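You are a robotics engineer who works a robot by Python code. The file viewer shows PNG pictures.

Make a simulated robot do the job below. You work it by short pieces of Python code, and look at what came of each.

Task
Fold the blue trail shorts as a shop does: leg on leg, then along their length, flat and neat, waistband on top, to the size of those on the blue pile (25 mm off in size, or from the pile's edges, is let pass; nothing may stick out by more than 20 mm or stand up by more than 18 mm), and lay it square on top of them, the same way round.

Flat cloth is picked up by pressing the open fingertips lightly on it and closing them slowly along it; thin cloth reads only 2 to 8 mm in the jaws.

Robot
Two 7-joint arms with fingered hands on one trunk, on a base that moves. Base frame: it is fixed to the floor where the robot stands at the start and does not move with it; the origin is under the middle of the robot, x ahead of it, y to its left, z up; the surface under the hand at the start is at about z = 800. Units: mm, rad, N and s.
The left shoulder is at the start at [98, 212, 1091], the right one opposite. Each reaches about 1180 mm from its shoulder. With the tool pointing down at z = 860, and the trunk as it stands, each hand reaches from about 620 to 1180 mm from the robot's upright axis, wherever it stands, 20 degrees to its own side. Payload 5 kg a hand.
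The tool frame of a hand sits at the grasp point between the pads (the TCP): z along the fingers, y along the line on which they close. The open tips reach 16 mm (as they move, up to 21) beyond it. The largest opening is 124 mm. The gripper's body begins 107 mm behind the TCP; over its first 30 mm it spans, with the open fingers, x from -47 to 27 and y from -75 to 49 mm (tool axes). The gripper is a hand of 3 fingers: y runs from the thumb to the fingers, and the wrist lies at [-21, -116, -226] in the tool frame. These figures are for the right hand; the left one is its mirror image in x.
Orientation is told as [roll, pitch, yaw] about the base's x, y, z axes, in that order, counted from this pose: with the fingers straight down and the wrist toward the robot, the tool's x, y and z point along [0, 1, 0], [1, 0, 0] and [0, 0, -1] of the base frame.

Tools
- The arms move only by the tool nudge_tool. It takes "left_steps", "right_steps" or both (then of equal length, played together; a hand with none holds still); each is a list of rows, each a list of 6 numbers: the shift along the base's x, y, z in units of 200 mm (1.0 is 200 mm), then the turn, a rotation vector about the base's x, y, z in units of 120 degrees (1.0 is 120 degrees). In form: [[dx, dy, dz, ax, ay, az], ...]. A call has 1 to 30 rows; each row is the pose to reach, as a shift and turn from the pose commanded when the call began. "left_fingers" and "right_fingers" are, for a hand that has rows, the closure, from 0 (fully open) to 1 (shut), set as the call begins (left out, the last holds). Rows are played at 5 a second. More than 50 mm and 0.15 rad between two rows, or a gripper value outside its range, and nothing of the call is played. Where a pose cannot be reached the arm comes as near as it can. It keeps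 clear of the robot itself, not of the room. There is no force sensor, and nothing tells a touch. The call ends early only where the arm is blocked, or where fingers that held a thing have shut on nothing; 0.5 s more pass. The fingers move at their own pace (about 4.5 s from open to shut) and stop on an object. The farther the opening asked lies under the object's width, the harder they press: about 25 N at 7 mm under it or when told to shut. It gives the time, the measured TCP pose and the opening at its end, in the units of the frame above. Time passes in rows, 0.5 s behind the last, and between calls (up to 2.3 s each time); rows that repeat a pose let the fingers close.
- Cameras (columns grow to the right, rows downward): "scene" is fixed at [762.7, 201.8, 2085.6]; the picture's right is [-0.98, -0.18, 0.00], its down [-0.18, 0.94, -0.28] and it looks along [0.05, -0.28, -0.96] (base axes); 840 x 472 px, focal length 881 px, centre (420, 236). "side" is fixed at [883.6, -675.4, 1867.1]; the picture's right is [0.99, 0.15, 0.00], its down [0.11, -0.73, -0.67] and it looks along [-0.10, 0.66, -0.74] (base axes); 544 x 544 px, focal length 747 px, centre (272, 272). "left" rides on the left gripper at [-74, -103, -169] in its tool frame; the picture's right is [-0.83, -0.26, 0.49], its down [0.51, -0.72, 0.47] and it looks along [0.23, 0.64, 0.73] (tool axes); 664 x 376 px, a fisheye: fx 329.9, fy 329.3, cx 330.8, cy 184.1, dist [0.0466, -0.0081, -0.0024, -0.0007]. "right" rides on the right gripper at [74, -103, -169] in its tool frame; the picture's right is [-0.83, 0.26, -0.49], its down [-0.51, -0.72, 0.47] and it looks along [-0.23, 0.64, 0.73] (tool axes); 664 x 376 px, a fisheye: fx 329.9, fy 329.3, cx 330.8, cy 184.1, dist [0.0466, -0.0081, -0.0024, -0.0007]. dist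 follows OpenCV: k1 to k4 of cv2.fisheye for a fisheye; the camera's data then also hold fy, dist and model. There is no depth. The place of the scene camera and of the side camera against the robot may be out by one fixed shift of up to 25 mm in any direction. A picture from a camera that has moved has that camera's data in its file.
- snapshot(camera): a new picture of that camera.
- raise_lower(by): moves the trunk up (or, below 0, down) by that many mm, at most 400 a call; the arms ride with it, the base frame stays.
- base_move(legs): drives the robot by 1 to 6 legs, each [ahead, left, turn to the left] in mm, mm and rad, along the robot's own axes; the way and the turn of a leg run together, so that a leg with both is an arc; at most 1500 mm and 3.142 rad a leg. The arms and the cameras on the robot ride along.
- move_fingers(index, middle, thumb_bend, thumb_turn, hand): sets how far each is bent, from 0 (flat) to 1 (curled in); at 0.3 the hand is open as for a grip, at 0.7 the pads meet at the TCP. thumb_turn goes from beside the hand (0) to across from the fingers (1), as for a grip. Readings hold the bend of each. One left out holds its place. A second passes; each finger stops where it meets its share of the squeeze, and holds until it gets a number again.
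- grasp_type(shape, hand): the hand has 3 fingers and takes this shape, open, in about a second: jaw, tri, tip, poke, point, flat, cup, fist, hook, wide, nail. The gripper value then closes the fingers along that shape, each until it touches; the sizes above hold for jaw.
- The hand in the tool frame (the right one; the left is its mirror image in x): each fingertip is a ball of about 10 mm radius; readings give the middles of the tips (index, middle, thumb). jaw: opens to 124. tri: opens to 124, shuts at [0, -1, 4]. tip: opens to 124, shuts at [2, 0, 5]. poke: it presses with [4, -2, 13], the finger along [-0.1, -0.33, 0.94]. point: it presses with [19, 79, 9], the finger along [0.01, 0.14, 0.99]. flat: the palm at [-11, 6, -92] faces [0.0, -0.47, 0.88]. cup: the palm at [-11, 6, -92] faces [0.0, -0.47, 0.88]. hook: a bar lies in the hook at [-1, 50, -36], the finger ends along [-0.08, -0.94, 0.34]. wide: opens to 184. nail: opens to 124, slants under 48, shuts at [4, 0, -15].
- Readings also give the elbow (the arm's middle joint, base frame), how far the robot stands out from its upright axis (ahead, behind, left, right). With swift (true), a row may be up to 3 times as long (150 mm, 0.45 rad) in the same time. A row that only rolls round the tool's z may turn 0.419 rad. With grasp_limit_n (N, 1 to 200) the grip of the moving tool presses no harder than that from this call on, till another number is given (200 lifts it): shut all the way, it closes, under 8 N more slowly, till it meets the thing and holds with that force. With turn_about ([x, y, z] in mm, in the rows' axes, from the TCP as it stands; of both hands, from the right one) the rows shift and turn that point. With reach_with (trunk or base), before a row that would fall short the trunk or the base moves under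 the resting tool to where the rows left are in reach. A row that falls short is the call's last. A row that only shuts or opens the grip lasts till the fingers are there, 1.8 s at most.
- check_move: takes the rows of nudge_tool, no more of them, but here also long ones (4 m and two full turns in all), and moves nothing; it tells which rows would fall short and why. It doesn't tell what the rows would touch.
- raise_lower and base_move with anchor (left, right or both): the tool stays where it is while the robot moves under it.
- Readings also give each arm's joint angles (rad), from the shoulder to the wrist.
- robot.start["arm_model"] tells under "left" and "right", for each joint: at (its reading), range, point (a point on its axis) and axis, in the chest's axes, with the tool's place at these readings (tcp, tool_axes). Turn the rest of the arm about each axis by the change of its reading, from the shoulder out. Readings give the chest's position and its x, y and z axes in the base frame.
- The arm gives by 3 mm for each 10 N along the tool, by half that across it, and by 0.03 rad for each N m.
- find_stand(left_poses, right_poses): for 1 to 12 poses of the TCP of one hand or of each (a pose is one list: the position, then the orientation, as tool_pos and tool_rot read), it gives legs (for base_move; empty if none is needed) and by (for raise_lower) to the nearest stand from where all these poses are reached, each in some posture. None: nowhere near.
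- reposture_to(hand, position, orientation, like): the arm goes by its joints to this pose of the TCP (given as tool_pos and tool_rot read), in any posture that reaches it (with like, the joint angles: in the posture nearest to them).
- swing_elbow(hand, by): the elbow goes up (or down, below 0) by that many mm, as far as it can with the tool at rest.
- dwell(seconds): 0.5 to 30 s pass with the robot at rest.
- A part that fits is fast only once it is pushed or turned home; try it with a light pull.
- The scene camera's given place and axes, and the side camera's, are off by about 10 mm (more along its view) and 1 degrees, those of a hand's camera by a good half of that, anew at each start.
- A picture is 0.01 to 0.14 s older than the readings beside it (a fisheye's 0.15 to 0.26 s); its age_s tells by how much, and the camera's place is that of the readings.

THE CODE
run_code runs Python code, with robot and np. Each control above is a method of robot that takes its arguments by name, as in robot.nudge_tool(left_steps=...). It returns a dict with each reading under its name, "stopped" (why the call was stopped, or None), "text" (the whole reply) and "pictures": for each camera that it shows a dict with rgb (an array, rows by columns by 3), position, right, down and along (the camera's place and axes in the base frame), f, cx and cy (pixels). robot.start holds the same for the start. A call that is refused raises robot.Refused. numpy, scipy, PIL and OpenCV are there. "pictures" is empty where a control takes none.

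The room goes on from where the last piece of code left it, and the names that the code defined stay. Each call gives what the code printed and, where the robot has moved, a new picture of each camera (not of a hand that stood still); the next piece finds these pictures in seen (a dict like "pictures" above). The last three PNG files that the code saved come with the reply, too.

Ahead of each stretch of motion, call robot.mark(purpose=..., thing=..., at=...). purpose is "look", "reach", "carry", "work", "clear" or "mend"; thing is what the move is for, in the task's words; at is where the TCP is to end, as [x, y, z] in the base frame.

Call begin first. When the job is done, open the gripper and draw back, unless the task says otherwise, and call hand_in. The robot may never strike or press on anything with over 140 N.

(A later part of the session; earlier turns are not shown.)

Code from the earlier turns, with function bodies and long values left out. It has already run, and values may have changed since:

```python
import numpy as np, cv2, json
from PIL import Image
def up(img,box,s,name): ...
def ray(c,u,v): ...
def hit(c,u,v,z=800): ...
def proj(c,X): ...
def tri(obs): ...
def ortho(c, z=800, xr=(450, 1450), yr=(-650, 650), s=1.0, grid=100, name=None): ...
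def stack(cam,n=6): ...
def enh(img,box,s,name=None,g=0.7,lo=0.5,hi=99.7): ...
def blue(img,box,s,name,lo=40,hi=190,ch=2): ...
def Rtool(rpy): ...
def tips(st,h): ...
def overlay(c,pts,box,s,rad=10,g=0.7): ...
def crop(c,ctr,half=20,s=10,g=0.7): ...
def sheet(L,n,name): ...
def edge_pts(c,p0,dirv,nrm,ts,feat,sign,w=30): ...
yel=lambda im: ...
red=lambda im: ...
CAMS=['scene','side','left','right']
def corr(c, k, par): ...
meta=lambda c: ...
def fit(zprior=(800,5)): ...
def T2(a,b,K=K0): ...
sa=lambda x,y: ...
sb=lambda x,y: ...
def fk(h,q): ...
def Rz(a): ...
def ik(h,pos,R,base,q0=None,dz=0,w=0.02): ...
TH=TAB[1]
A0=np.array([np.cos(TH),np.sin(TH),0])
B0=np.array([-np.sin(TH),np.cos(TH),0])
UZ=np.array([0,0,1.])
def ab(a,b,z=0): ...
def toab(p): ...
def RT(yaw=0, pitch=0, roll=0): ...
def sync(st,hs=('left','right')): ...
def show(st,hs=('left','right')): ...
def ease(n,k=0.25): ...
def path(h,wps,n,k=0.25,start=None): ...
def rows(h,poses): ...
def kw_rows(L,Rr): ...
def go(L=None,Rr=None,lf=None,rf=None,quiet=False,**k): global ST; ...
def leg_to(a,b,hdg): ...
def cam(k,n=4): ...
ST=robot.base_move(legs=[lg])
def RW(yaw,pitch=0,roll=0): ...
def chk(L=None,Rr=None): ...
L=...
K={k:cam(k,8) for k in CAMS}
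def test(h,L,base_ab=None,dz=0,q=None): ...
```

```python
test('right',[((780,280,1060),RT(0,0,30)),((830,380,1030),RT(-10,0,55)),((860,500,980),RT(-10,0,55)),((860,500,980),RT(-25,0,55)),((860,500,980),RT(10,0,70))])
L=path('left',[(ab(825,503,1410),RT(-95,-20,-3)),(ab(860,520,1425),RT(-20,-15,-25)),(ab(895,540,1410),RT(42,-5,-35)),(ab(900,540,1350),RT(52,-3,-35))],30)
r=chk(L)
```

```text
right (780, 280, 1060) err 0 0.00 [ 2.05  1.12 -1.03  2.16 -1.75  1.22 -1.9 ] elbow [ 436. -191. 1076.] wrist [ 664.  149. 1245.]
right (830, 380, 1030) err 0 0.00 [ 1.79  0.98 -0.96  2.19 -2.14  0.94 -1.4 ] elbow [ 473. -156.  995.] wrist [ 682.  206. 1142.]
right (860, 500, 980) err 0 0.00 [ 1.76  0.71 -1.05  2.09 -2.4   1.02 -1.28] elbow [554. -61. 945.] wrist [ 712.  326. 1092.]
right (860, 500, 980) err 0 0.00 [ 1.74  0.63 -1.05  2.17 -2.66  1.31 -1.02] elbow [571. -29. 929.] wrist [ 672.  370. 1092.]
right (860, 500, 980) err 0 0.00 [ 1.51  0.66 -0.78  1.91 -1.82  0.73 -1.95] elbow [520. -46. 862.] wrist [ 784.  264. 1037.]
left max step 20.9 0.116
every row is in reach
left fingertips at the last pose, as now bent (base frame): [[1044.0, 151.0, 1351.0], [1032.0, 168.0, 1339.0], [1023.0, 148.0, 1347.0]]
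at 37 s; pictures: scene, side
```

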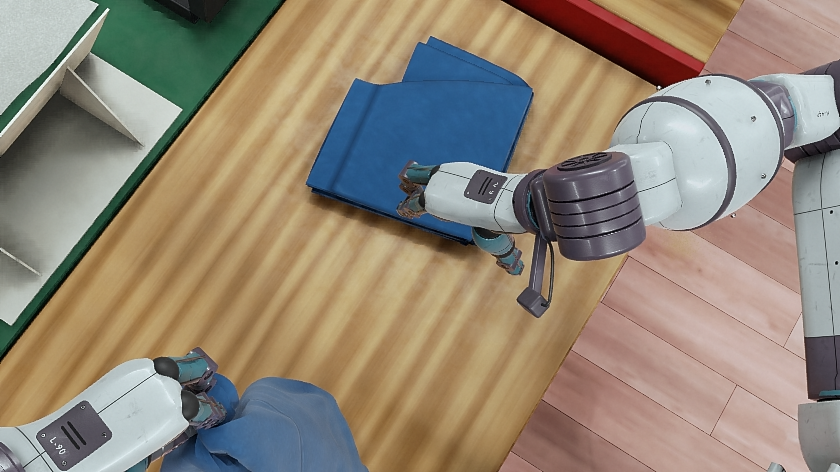

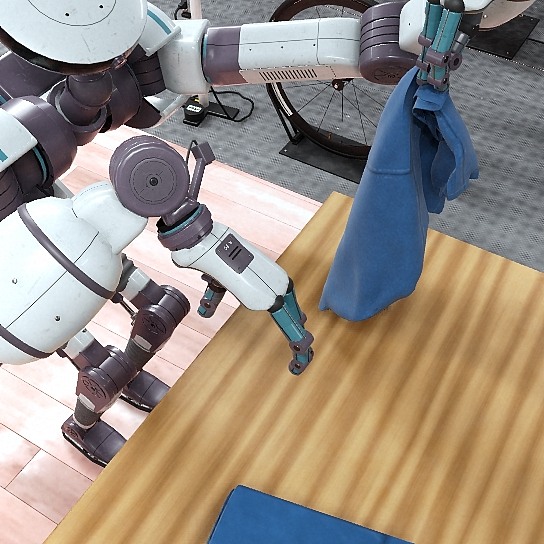

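```python
Rr=path('right',[(ab(790,260,1060),RT(0,0,45))],30)
robot.mark(purpose='reach',thing='free waist corner of the blue trail shorts',at=[float(v) for v in Rr[-1][0]])
go(L,Rr,rf=0.45);
K={k:cam(k,1) for k in CAMS}
enh(K['side']['rgb'],(330,20,544,400),3,'a.png',g=0.6);
enh(K['right']['rgb'],(0,0,400,376),3,'b.png',g=0.8);
```

```text
t 43.4 stopped None base [255.0, 365.1, -0.385] chest [331.3, 331.9, 1102.6]
left pos [1038.   159.  1349.2] ab [ 900.5  540.2 1349.2] dev [ 0.5 -0.  -0.8] [ 0.003  0.003 -0.001] w 0.0 bend [0.7, 0.72, 0.65, 1.0] 
   tips [[-8.8, 2.2, 5.0], [15.6, -0.1, 4.4], [2.1, -18.4, 2.9]] q [ 2.63  0.58 -1.2   1.66  1.08 -1.88  1.95] elbow [ 570.  880. 1278.]
right pos [ 830.2  -58.2 1059.9] ab [ 790.4  260.5 1059.9] dev [ 0.6  0.3 -0.1] [-0.001  0.002  0.   ] w 68.9 bend [0.48, 0.48, 0.48, 1.0] 
   tips [[8.5, 43.9, 4.9], [-15.3, 44.2, 5.1], [0.1, -45.1, 4.6]] q [ 1.92  1.22 -0.98  2.13 -1.62  0.94 -1.94] elbow [ 388. -219. 1059.]
at 44 s; pictures: scene, right, left, side, a.png, b.png
```

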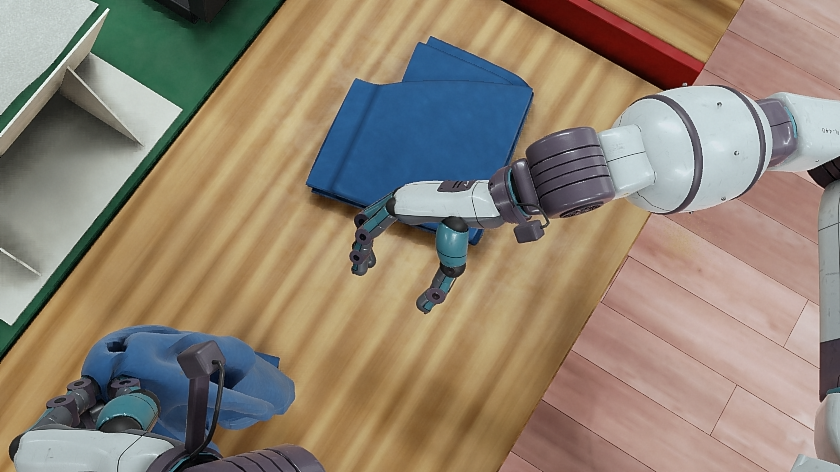

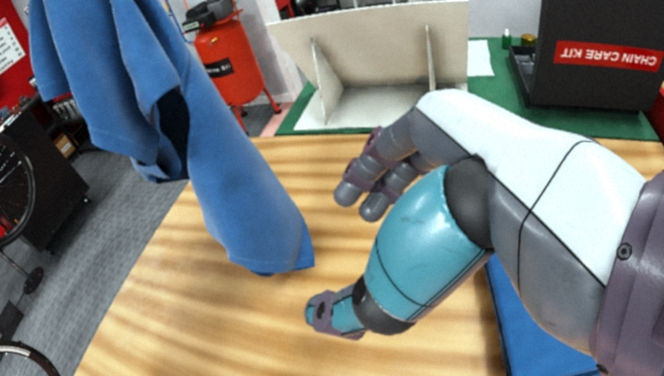

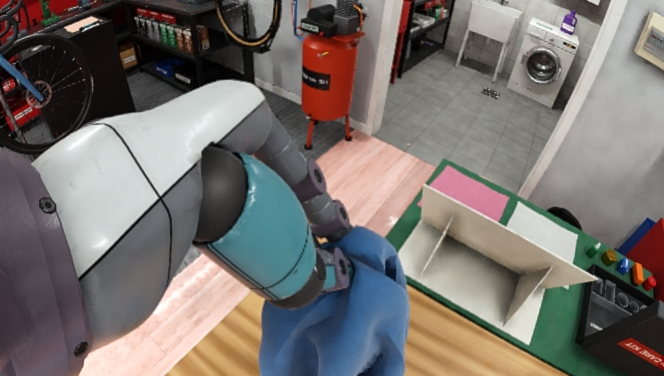

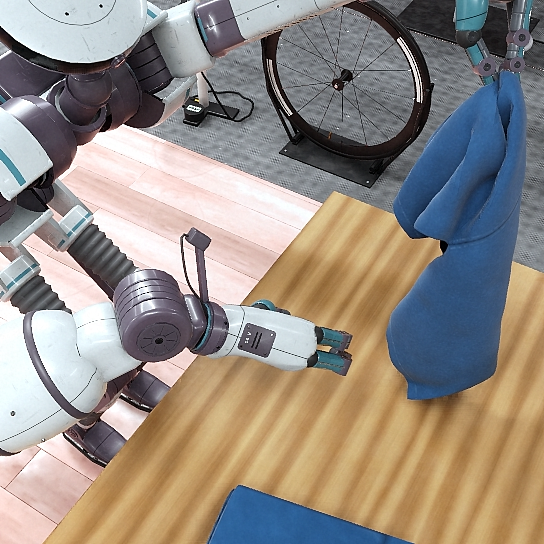

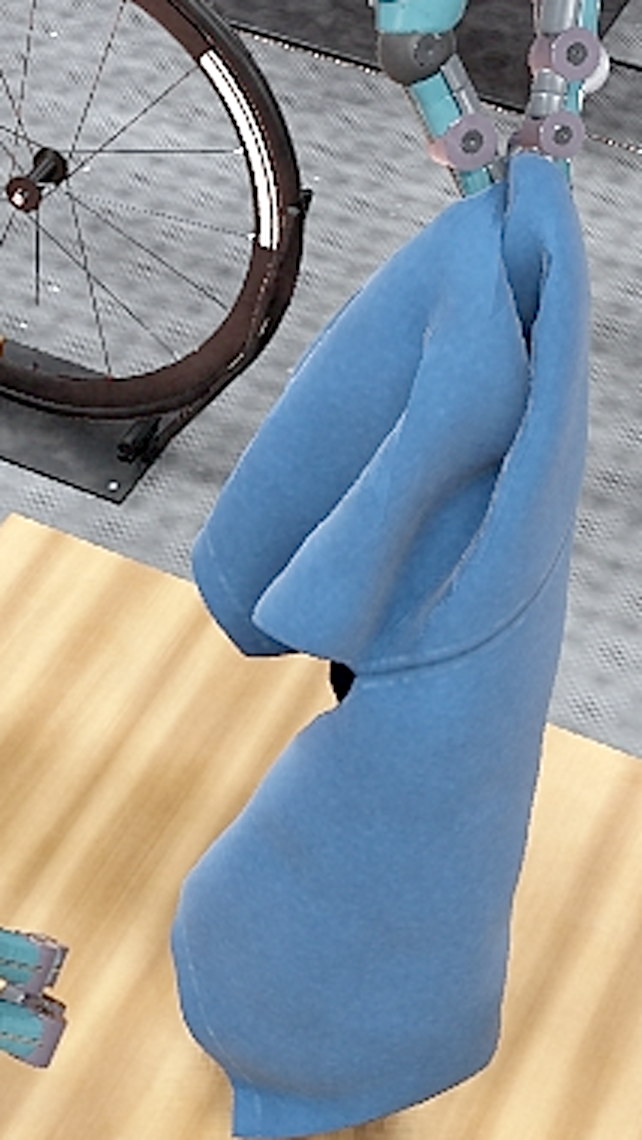

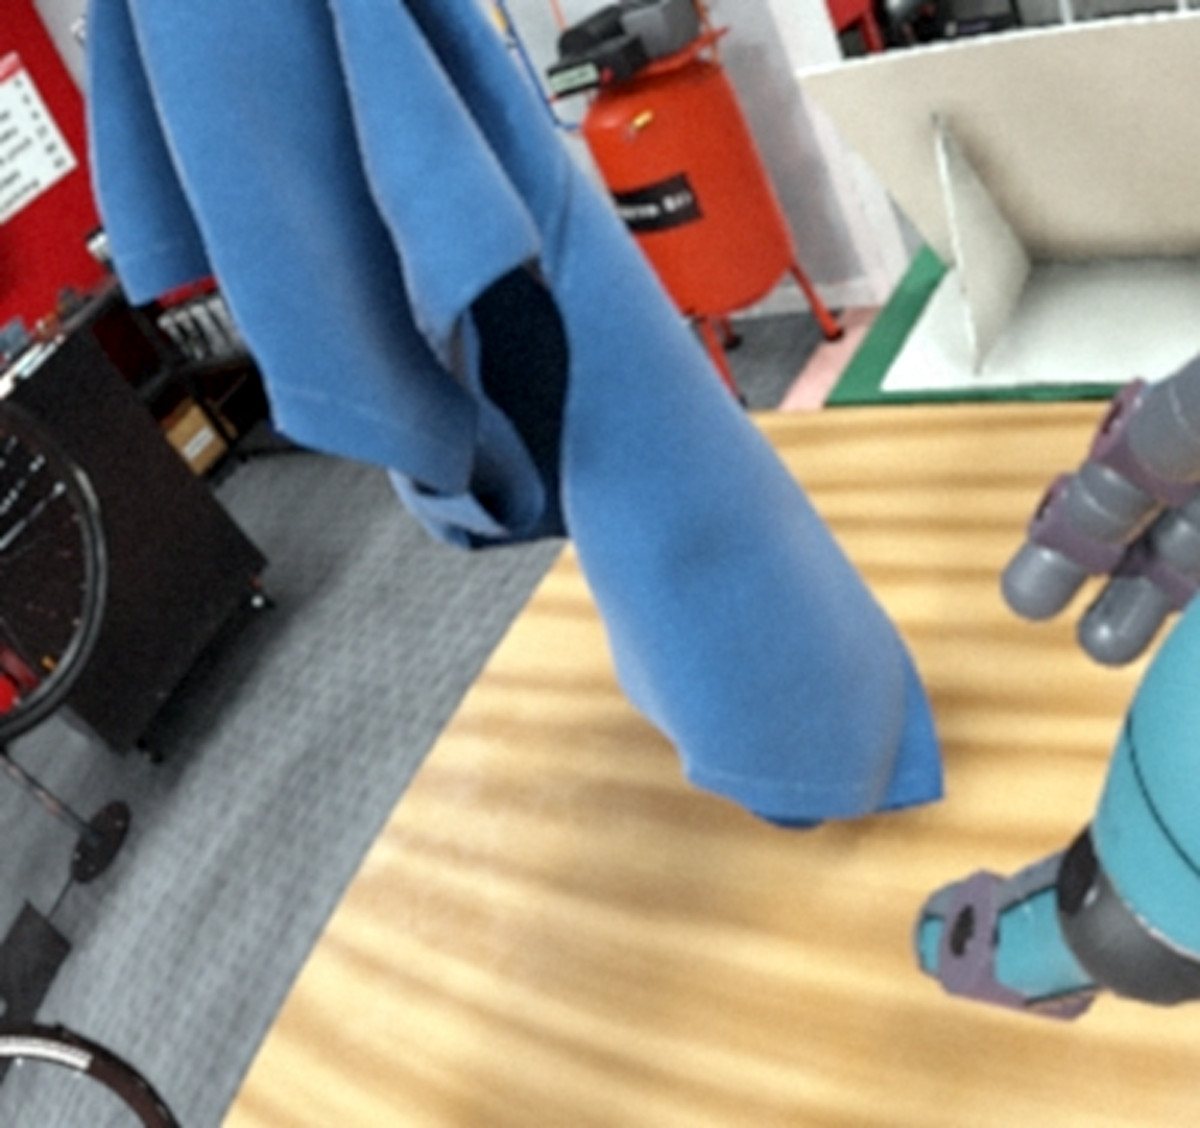

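```python
K={k:cam(k,6) for k in CAMS}
enh(K['side']['rgb'],(370,290,520,420),7,'a.png',g=0.6);
enh(K['right']['rgb'],(180,170,340,300),7,'b.png',g=0.8);
enh(K['scene']['rgb'],(170,310,320,450),7,'c.png',g=0.6);
```

```text
at 45 s; pictures: a.png, b.png, c.png
```

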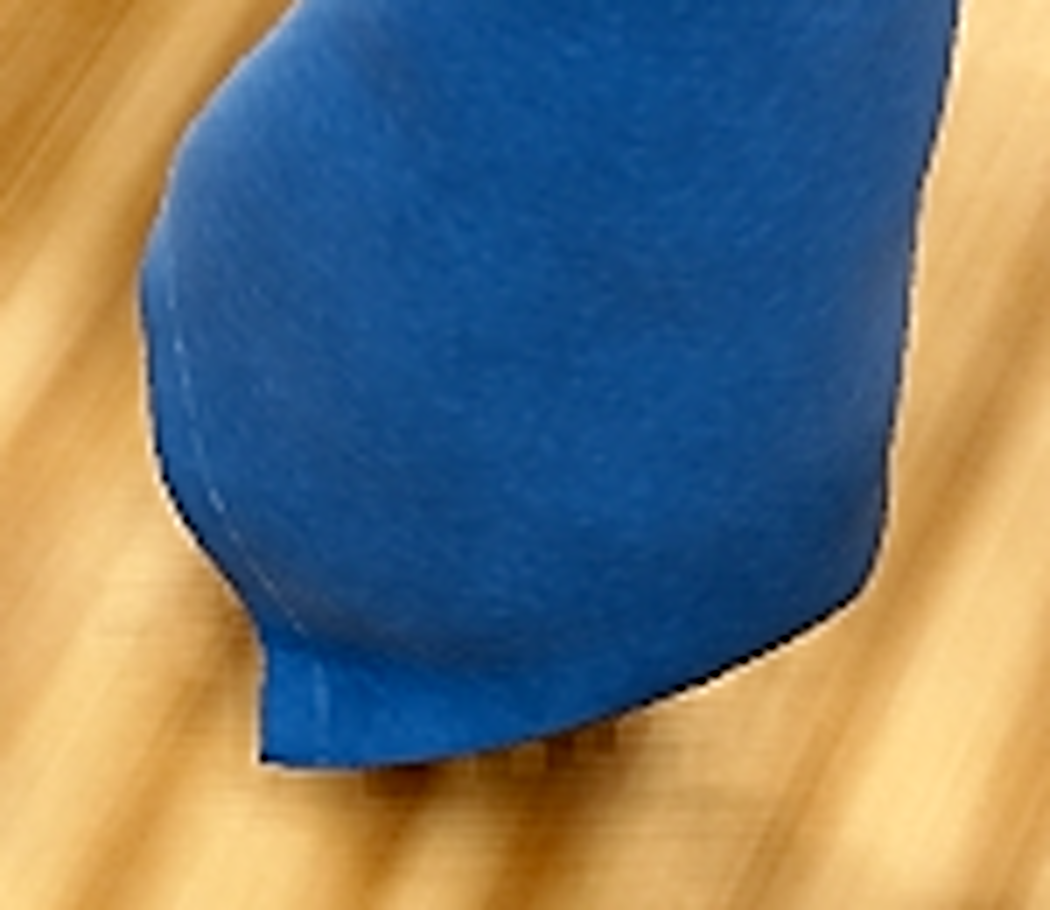

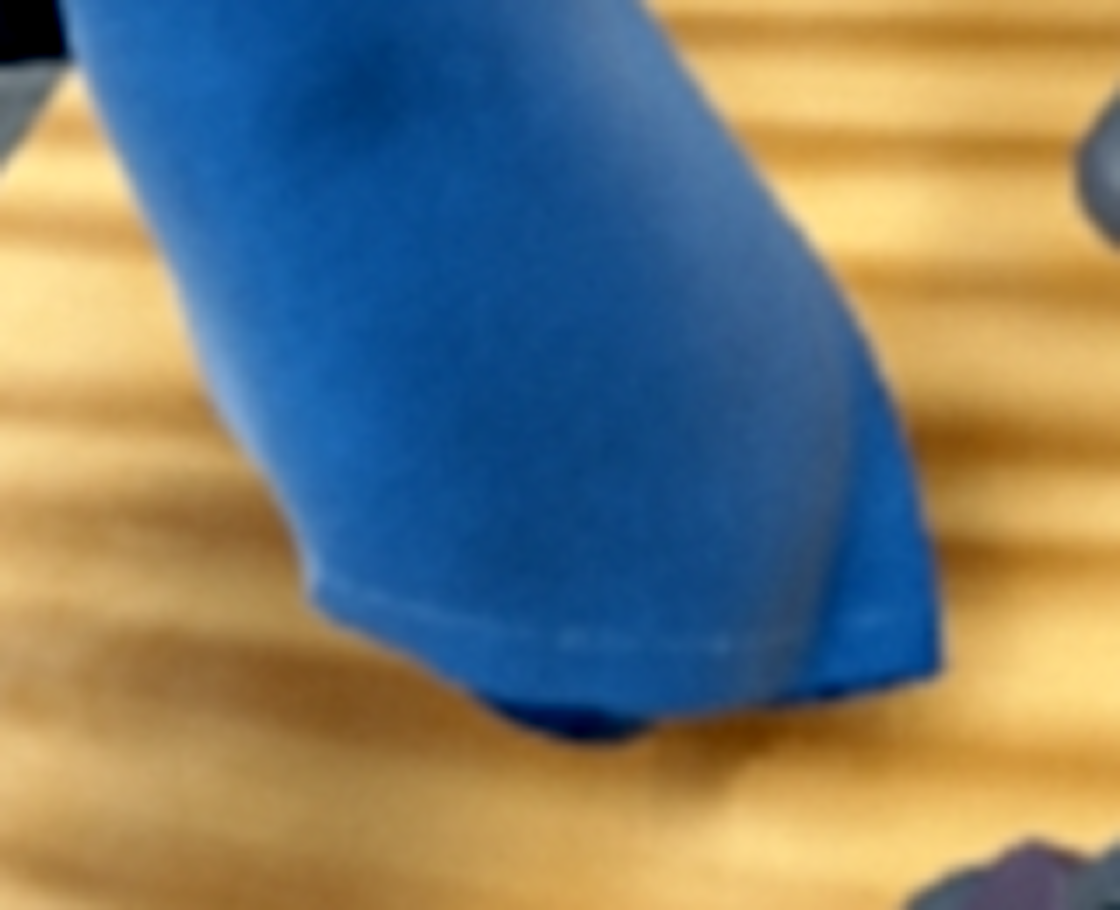

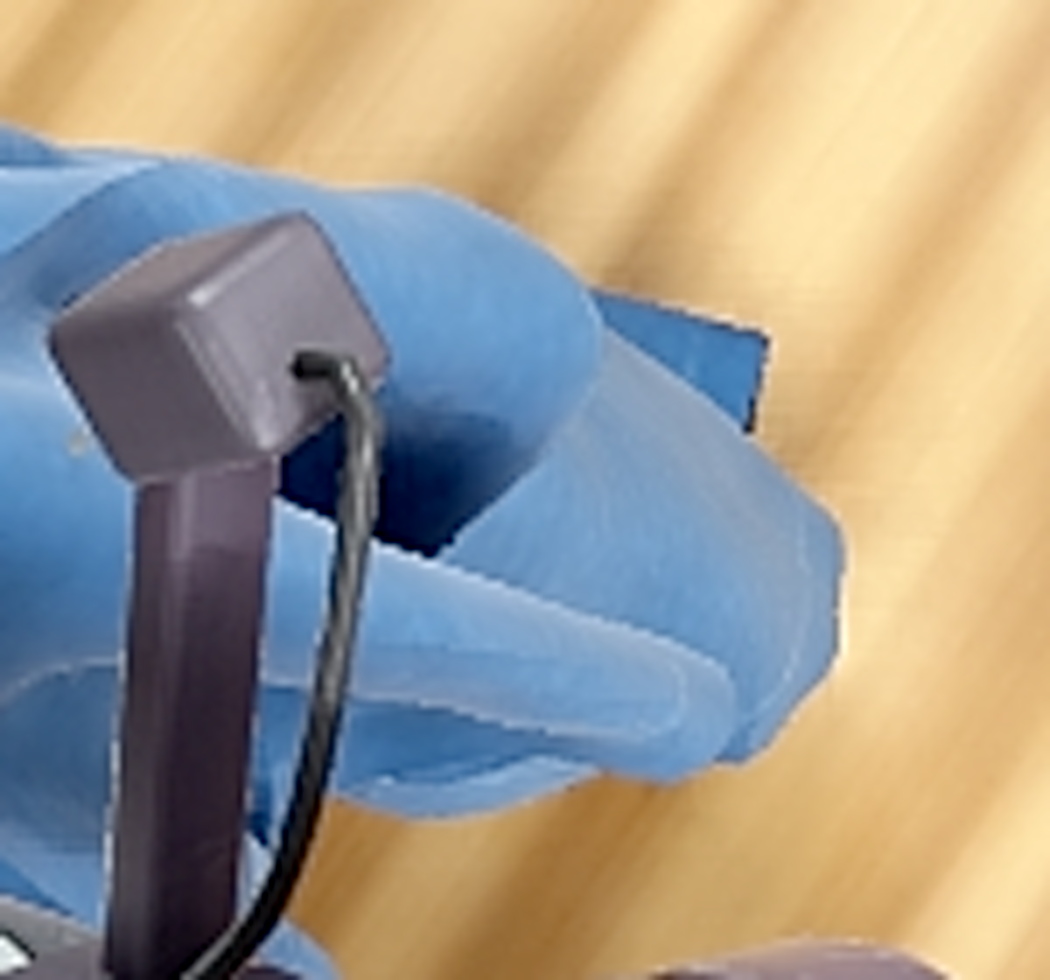

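```python
X,r=tri([(K['side'],407.4,399),(K['right'],315,266),(K['scene'],280,357.9)]);print(toab(X),r)
for z in (805,):
    print('side seam',[toab(hit(K['side'],370+x/7,290+y/7,z)) for x,y in [(330,770),(420,765),(520,745)]])
    print('side seam scene',[toab(hit(K['scene'],170+x/7,310+y/7,z)) for x,y in [(595,288)]],'hem',toab(hit(K['scene'],170+752/7,310+428/7,z)))
    print('hem',[toab(hit(K['right'],180+x/7,170+y/7,z)) for x,y in [(780,705),(640,730),(590,743),(490,710)]])
X,r=tri([(K['side'],370+140/7,290+275/7),(K['right'],180+310/7,170+600/7),(K['scene'],170+745/7,310+765/7)]);print(toab(X),r)
X,r=tri([(K['side'],370+165/7,290+490/7),(K['scene'],170+845/7,310+540/7)]);print(toab(X),r)
X,r=tri([(K['side'],445,243),(K['scene'],170+435/7,310+552/7)]);print('crotch',toab(X),r)
enh(K['right']['rgb'],(20,0,240,200),5.5,'b.png',g=0.5);
```

```text
[910.4 399.6 802.3] [array([0. , 0.4]), array([-0.9,  0.3]), array([ 0.1, -0.7])]
side seam [array([925.3, 405.2, 805. ]), array([943.2, 417.7, 805. ]), array([961.5, 435.3, 805. ])]
side seam scene [array([946.3, 412.3, 805. ])] hem [901.3 418.6 805. ]
hem [array([895.5, 433.8, 805. ]), array([883.5, 466.2, 805. ]), array([878. , 477.6, 805. ]), array([881.9, 507.8, 805. ])]
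[845.1 470.1 900.1] [array([ 6.8, -9.9]), array([8.9, 7.6]), array([ 2.3, -3.3])]
[864.3 428.8 847.3] [array([-0.5,  0. ]), array([-0.6, -0.1])]
crotch [ 881.8  477.5 1094.9] [array([-7.3,  0.6]), array([-9.3, -1.4])]
at 45 s; pictures: b.png
```

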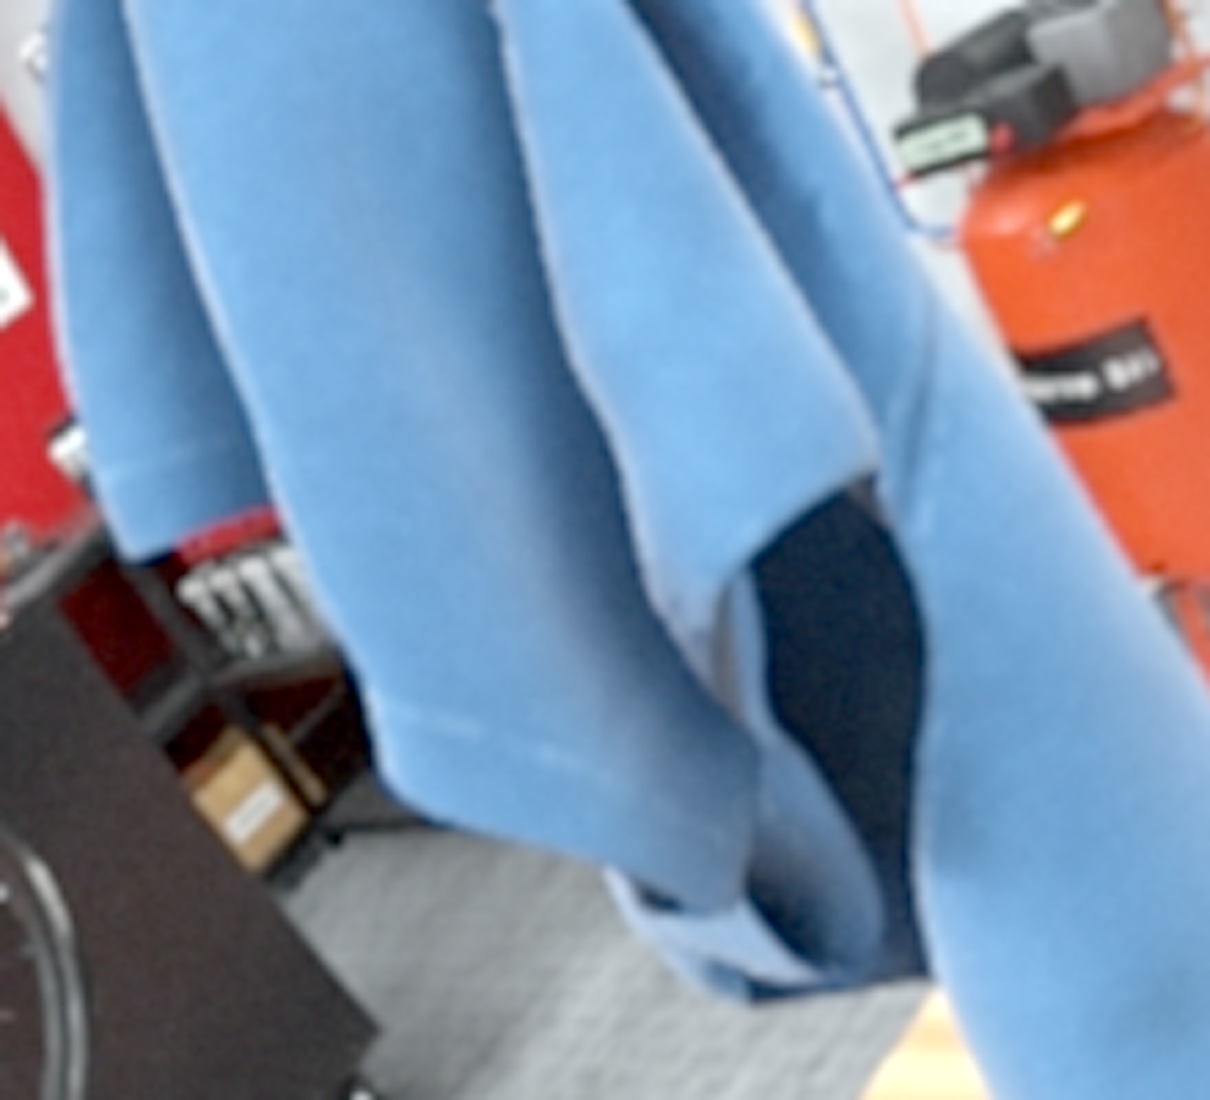

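```python
L=path('left',[(ab(925,650,1270),RT(45,-3,-30))],12)
Rr=path('right',[(ab(880,380,930),RT(-5,0,15)),(ab(915,430,880),RT(-12,0,0))],12)
r=chk(L,Rr)
robot.mark(purpose='reach',thing='outer hem corner of the blue trail shorts',at=[float(v) for v in Rr[-1][0]])
go(L,Rr,rf=0.58);
K={k:cam(k,3) for k in CAMS};T=tips(ST,'right')
def otab(c,z,ar,br,s,name=None,grid=50,pts=(),g=0.7):
    aa=np.arange(ar[1],ar[0],-1/s);bb=np.arange(br[1],br[0],-1/s)
    Bm,Am=np.meshgrid(bb,aa)
    X=Am[...,None]*A0+Bm[...,None]*B0+z*UZ
    uv=proj(c,X).astype(np.float32)-0.5
    im=cv2.remap(np.ascontiguousarray(c['rgb']),uv[...,0],uv[...,1],cv2.INTER_CUBIC)
    im=(255*(im/255.)**g).astype(np.uint8);ov=im.copy()
    ga=range(int(np.ceil(ar[0]/grid))*grid,ar[1]+1,grid);gb=range(int(np.ceil(br[0]/grid))*grid,br[1]+1,grid)
    for x in ga: r=int((ar[1]-x)*s);cv2.line(ov,(0,r),(im.shape[1],r),(255,255,255),1)
    for y in gb: q=int((br[1]-y)*s);cv2.line(ov,(q,0),(q,im.shape[0]),(255,255,255),1)
    im=cv2.addWeighted(ov,0.25,im,0.75,0)
    for x in ga: cv2.putText(im,str(x),(2,int((ar[1]-x)*s)-2),0,0.4,(255,0,0),1)
    for y in gb: cv2.putText(im,str(y),(int((br[1]-y)*s)+2,12),0,0.4,(255,0,0),1)
    for p in pts: cv2.circle(im,(int((br[1]-p[1])*s),int((ar[1]-p[0])*s)),max(2,int(10*s)),(255,0,0),1)
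    if name: Image.fromarray(im).save(name)
    return im
Image.fromarray(np.hstack([otab(K[k],805,(800,1100),(350,620),2,pts=[toab(t) for t in T]) for k in ('scene','side','right')])).save('a.png')
```

```text
left max step 14.9 0.016
right max step 32.6 0.096
every row is in reach
left fingertips at the last pose, as now bent (base frame): [[1108.0, 243.0, 1270.0], [1099.0, 262.0, 1259.0], [1086.0, 245.0, 1265.0]]
right fingertips at the last pose, as now bent (base frame): [[1051.0, 34.0, 875.0], [1038.0, 15.0, 875.0], [973.0, 77.0, 876.0]]
t 48.2 stopped None base [254.9, 365.1, -0.385] chest [331.0, 332.1, 1102.7]
left pos [1102.8  251.7 1268.9] ab [ 925.4  650.5 1268.9] dev [ 0.6  0.3 -1.1] [-0.003  0.003  0.003] w 0.0 bend [0.7, 0.72, 0.65, 1.0] 
   tips [[-8.8, 2.2, 5.0], [15.6, -0.1, 4.4], [2.1, -18.4, 2.9]] q [ 2.51  0.8  -1.2   1.72  1.1  -1.73  1.72] elbow [ 532.  965. 1212.]
right pos [1010.4   52.2  879.9] ab [915.4 430.9 879.9] dev [ 0.7  0.7 -0.1] [ 0.001  0.002 -0.002] w 51.5 bend [0.53, 0.53, 0.53, 1.0] 
   tips [[8.0, 35.2, 5.8], [-15.3, 34.7, 5.2], [0.2, -36.9, 4.1]] q [ 2.1   0.5  -1.41  1.77 -2.28  1.62 -1.72] elbow [ 634.   26. 1053.]
at 49 s; pictures: scene, right, left, side, a.png
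```

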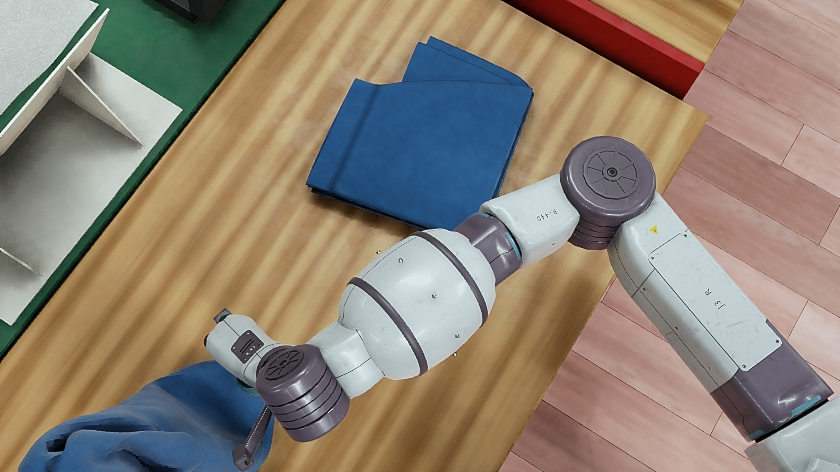

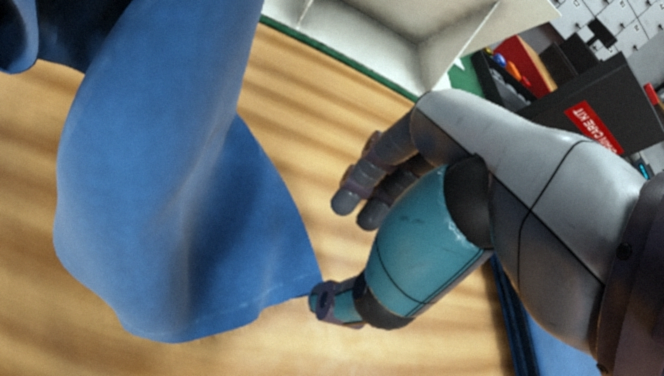

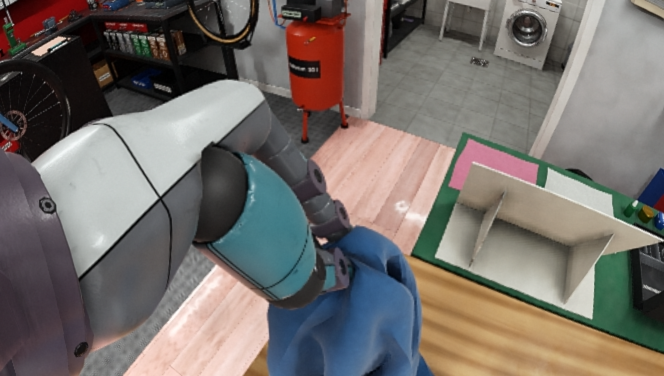

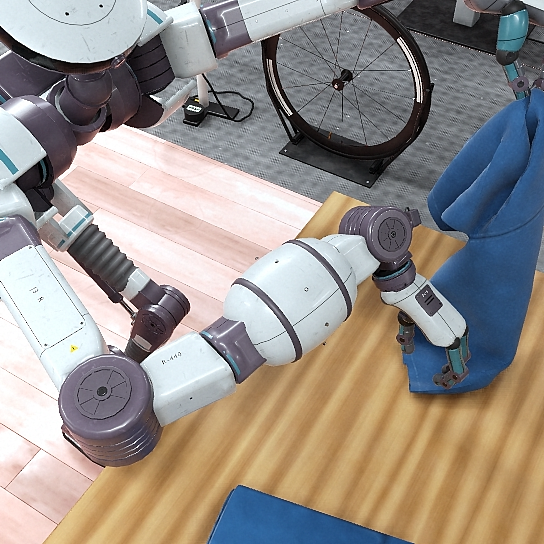

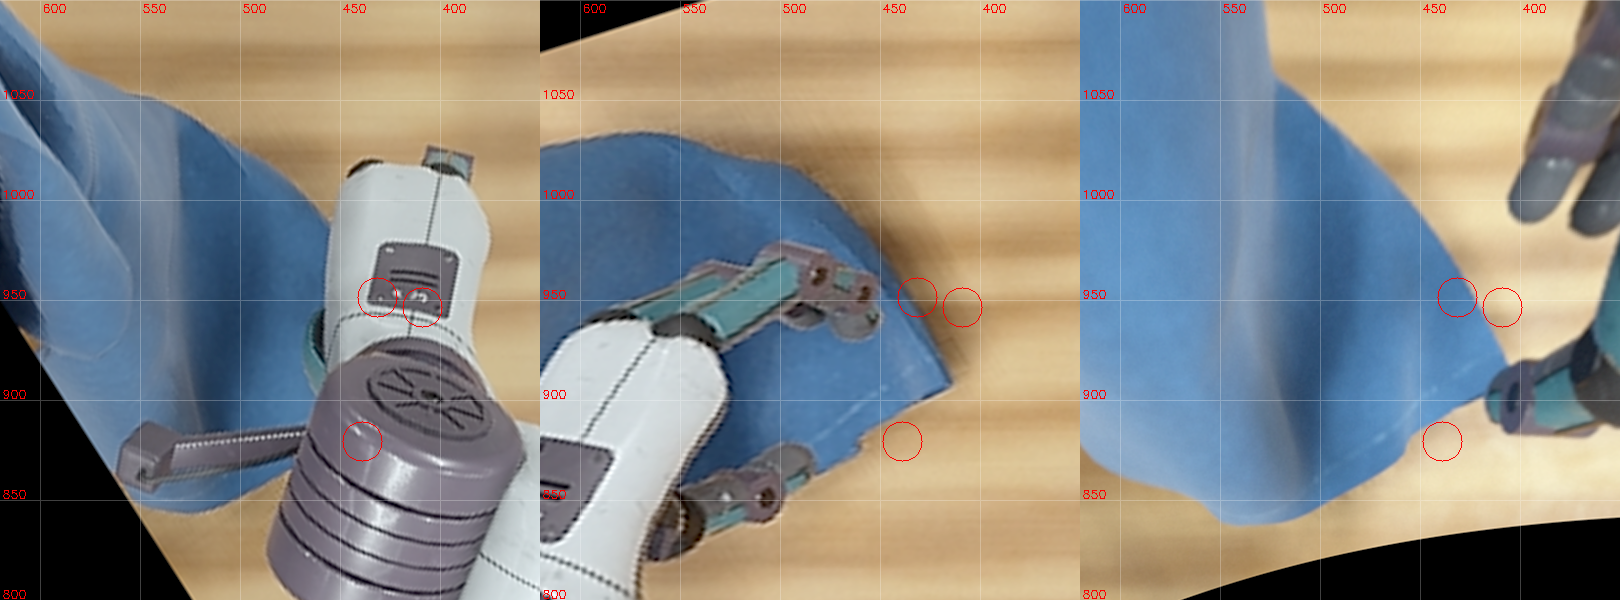

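```python
g=ab(923,461,818)
robot.mark(purpose='reach',thing='outer hem corner of the blue trail shorts',at=[float(v) for v in g])
go(None,path('right',[(ab(922,458,840),RT(-20)),(g,RT(-20))],6));
```

```text
t 50.4 stopped None base [254.9, 365.1, -0.385] chest [331.0, 332.2, 1102.7]
right pos [1029.4   77.9  818.3] ab [923.3 461.9 818.3] dev [0.6 0.7 0.3] [-0.004 -0.     0.001] w 51.5 bend [0.53, 0.53, 0.53, 1.0] 
   tips [[8.0, 35.2, 5.8], [-15.3, 34.7, 5.2], [0.2, -36.9, 4.1]] q [ 2.04  0.4  -1.47  1.69 -2.36  1.66 -1.56] elbow [ 648.   70. 1024.]
at 50 s; pictures: scene, right, side
```

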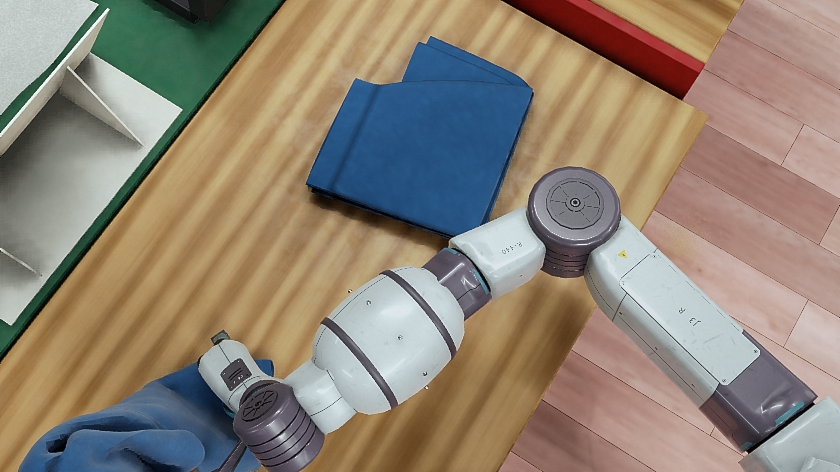

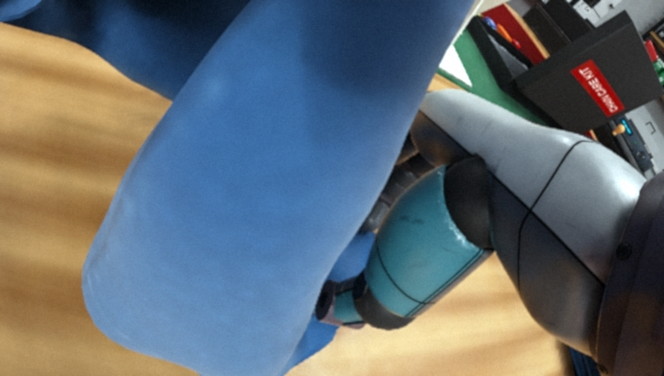

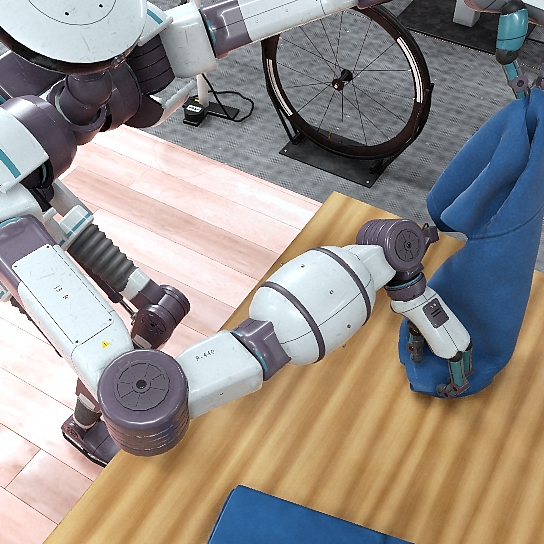

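```python
go(None,[(ab(923,461,815),RT(-20)),(ab(923,461,813),RT(-20))]);
```

```text
t 52.5 stopped None base [254.9, 365.1, -0.385] chest [330.7, 332.3, 1102.8]
right pos [1029.6   78.   815.4] ab [923.4 462.  815.4] dev [0.8 0.8 2.4] [-0.004  0.001  0.001] w 52.9 bend [0.53, 0.53, 0.51, 1.0] 
   tips [[8.0, 35.2, 5.8], [-15.1, 36.3, 5.1], [-0.4, -36.6, 2.5]] q [ 2.04  0.4  -1.47  1.69 -2.36  1.65 -1.56] elbow [ 647.   69. 1022.]
at 52 s; pictures: scene, side
```

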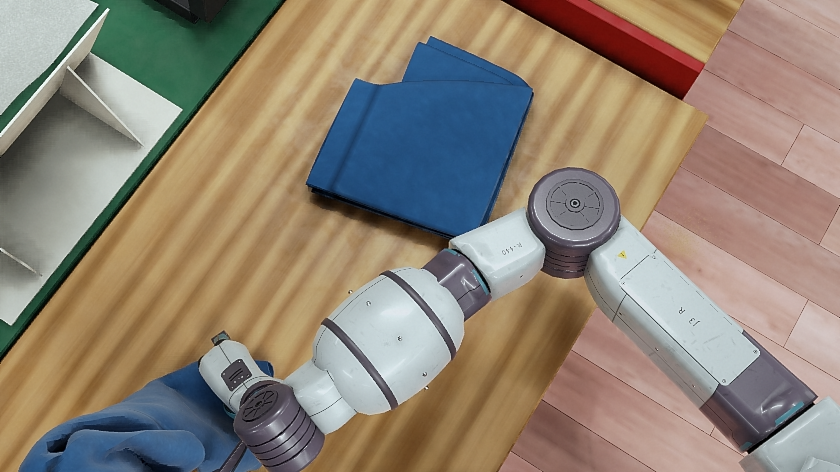

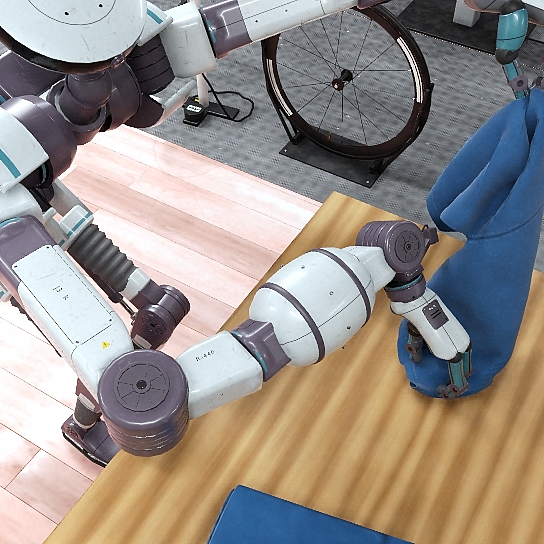

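```python
go(None,[(ab(923,461,813),RT(-20))]*10,rf=1.0)
L=path('left',[(ab(900,690,1240),RT(0,0,-25))],16)
Rr=path('right',[(ab(920,440,870),RT(-18,0,3)),(ab(905,290,1080),RT(-8,0,20)),(ab(900,230,1220),RT(0,0,25))],16)
r=chk(L,Rr)
robot.mark(purpose='work',thing='blue trail shorts, spread between the hands',at=[float(v) for v in Rr[-1][0]])
go(L,Rr);
K={k:cam(k,1) for k in CAMS}
enh(K['side']['rgb'],(300,40,544,440),3,'a.png',g=0.6);
```

```text
t 57.1 stopped None base [254.9, 365.1, -0.385] chest [330.7, 332.4, 1102.8]
right pos [1029.6   78.5  815.5] ab [923.2 462.5 815.5] dev [0.8 1.3 2.5] [-0.003 -0.    -0.001] w 0.0 bend [0.7, 0.71, 0.66, 1.0] 
   tips [[10.3, 2.3, 5.1], [-14.0, 4.0, 3.5], [-3.2, -16.3, 3.1]] q [ 2.04  0.4  -1.47  1.69 -2.36  1.65 -1.56] elbow [ 647.   70. 1022.]
left max step 4.5 0.064
right max step 38.8 0.051
every row is in reach
left fingertips at the last pose, as now bent (base frame): [[1092.0, 288.0, 1239.0], [1099.0, 309.0, 1230.0], [1078.0, 306.0, 1236.0]]
right fingertips at the last pose, as now bent (base frame): [[926.0, -118.0, 1220.0], [920.0, -139.0, 1210.0], [905.0, -123.0, 1216.0]]
t 61.0 stopped None base [255.0, 365.1, -0.385] chest [330.6, 332.4, 1105.6]
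left pos [1095.1  298.3 1239.9] ab [ 900.6  690.7 1239.9] dev [ 0.8  0.5 -0.1] [-0.003  0.003  0.002] w 0.0 bend [0.7, 0.72, 0.65, 1.0] 
   tips [[-8.8, 2.2, 5.0], [14.8, -0.1, 3.5], [0.3, -18.3, 3.2]] q [ 2.37  0.93 -1.06  1.58  1.57 -1.46  0.83] elbow [ 498. 1010. 1166.]
right pos [ 920.7 -127.2 1219.4] ab [ 900.3  230.9 1219.4] dev [ 0.6  0.7 -0.6] [-0.     0.002  0.   ] w 0.0 bend [0.7, 0.72, 0.67, 1.0] 
   tips [[10.3, 2.3, 5.1], [-15.7, 2.9, 3.0], [-3.2, -16.3, 3.1]] q [ 2.28  0.86 -0.98  1.65 -1.67  1.5  -2.22] elbow [ 529. -122. 1144.]
at 61 s; pictures: scene, right, left, side, a.png
```

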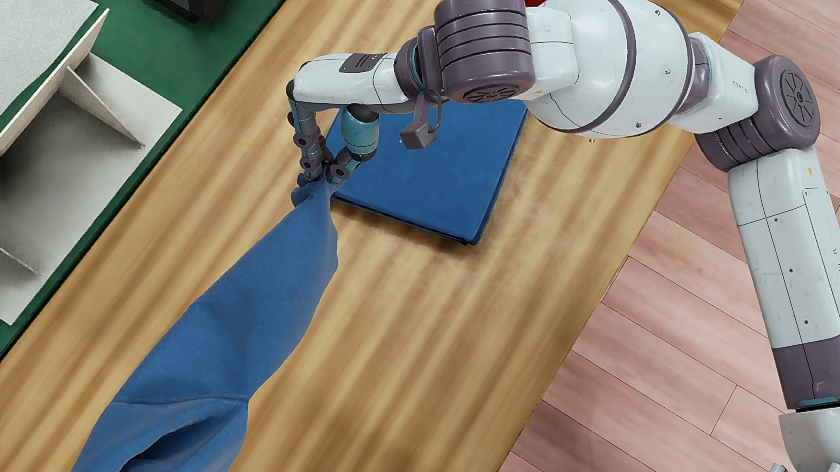

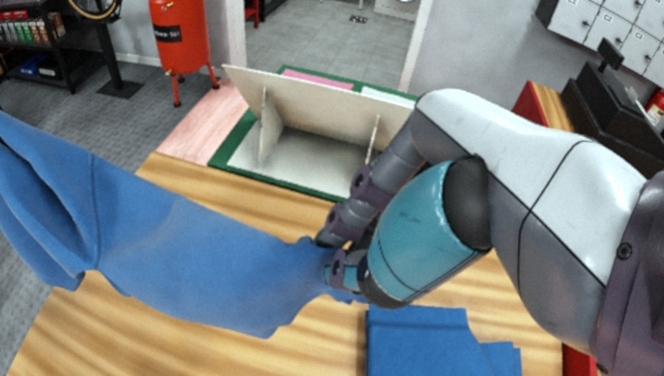

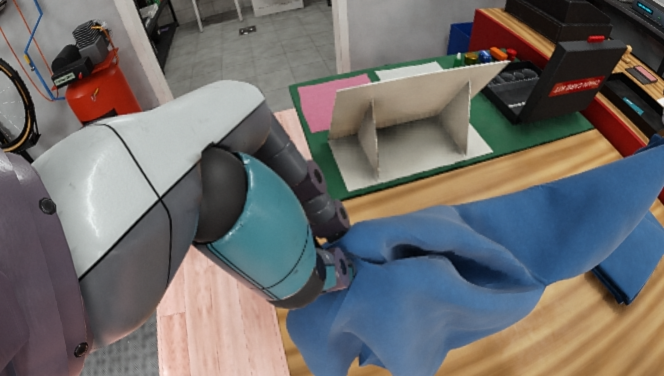

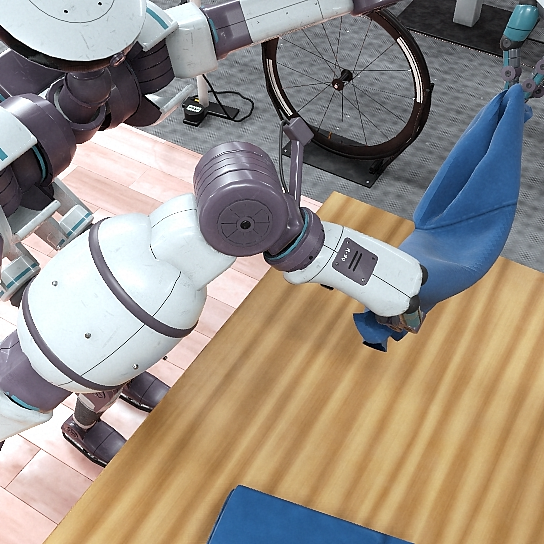

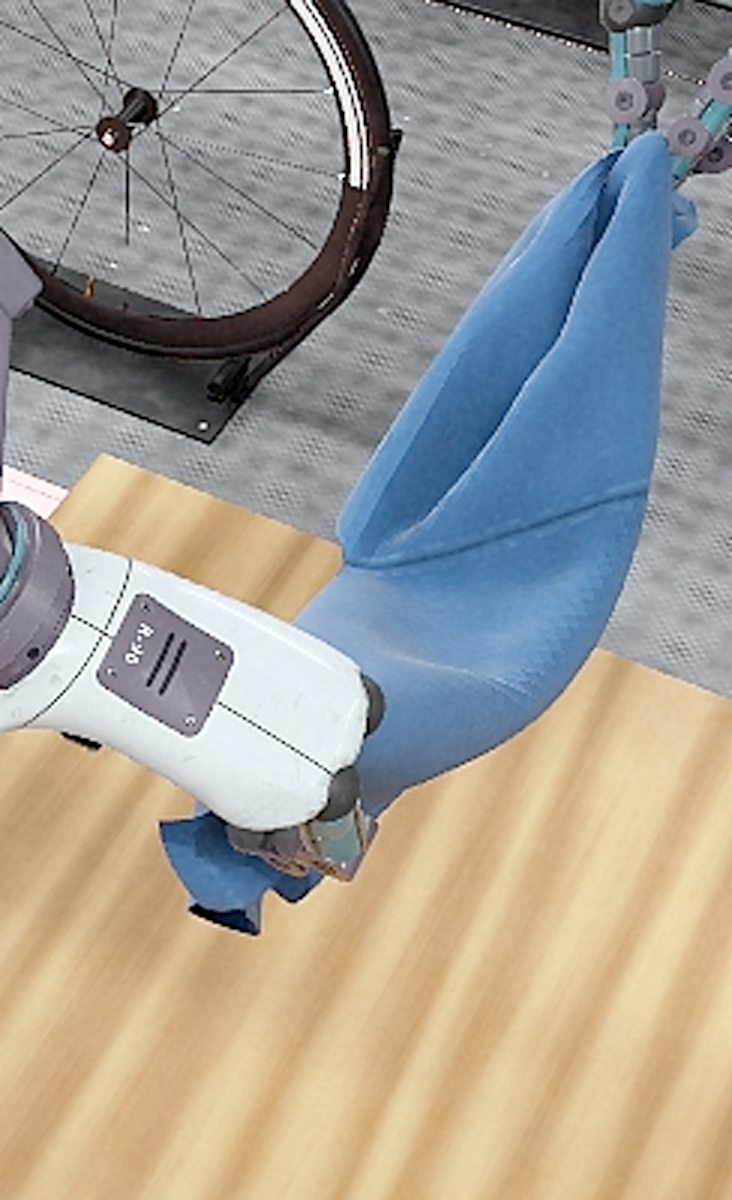

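```python
L=path('left',[(ab(1040,730,1220),RT(0,-5,-20)),(ab(1120,745,1150),RT(0,-10,-15)),(ab(1115,745,1070),RT(0,-10,-15)),(ab(1000,745,1020),RT(0,-5,-15)),(ab(880,745,970),RT(0,0,-15))],26)
Rr=path('right',[(ab(1040,235,1210),RT(0,-5,20)),(ab(1120,235,1145),RT(0,-10,15)),(ab(1115,235,1070),RT(0,-10,15)),(ab(1000,235,1020),RT(0,-5,15)),(ab(880,235,970),RT(0,0,15))],26)
r=chk(L,Rr)
print(max(np.linalg.norm(a[0]-b[0]) for a,b in zip(L,Rr)))
if 'every row is in reach' in r['text']:
    robot.mark(purpose='work',thing='blue trail shorts, laid out to free the waist corner',at=[float(v) for v in L[-1][0]])
    go(L,Rr);
```

```text
left max step 35.5 0.034
right max step 34.1 0.034
every row is in reach
left fingertips at the last pose, as now bent (base frame): [[1095.0, 347.0, 967.0], [1102.0, 369.0, 963.0], [1080.0, 364.0, 967.0]]
right fingertips at the last pose, as now bent (base frame): [[910.0, -106.0, 968.0], [901.0, -129.0, 962.0], [888.0, -111.0, 966.0]]
510.0745340213948
t 69.0 stopped None base [254.9, 365.1, -0.385] chest [331.3, 332.5, 1102.3]
left pos [1097.   357.1  969.8] ab [880.1 745.9 969.8] dev [ 0.4  0.8 -0.2] [-0.003 -0.003  0.002] w 0.0 bend [0.7, 0.72, 0.65, 1.0] 
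   tips [[-8.8, 2.2, 5.0], [14.8, -0.1, 3.5], [0.3, -18.3, 3.2]] q [ 2.05  1.17 -1.19  1.88  1.34 -1.18  0.81] elbow [ 413. 1072. 1071.]
right pos [ 903.6 -115.   970.2] ab [879.9 235.7 970.2] dev [0.1 0.7 0.2] [ 0.001 -0.006 -0.005] w 0.0 bend [0.7, 0.71, 0.67, 1.0] 
   tips [[10.3, 2.3, 5.1], [-15.7, 2.9, 3.0], [-3.2, -15.4, 3.3]] q [ 2.01  1.   -1.13  1.95 -1.95  1.29 -2.12] elbow [ 483. -162. 1052.]
at 69 s; pictures: scene, right, left, side
```

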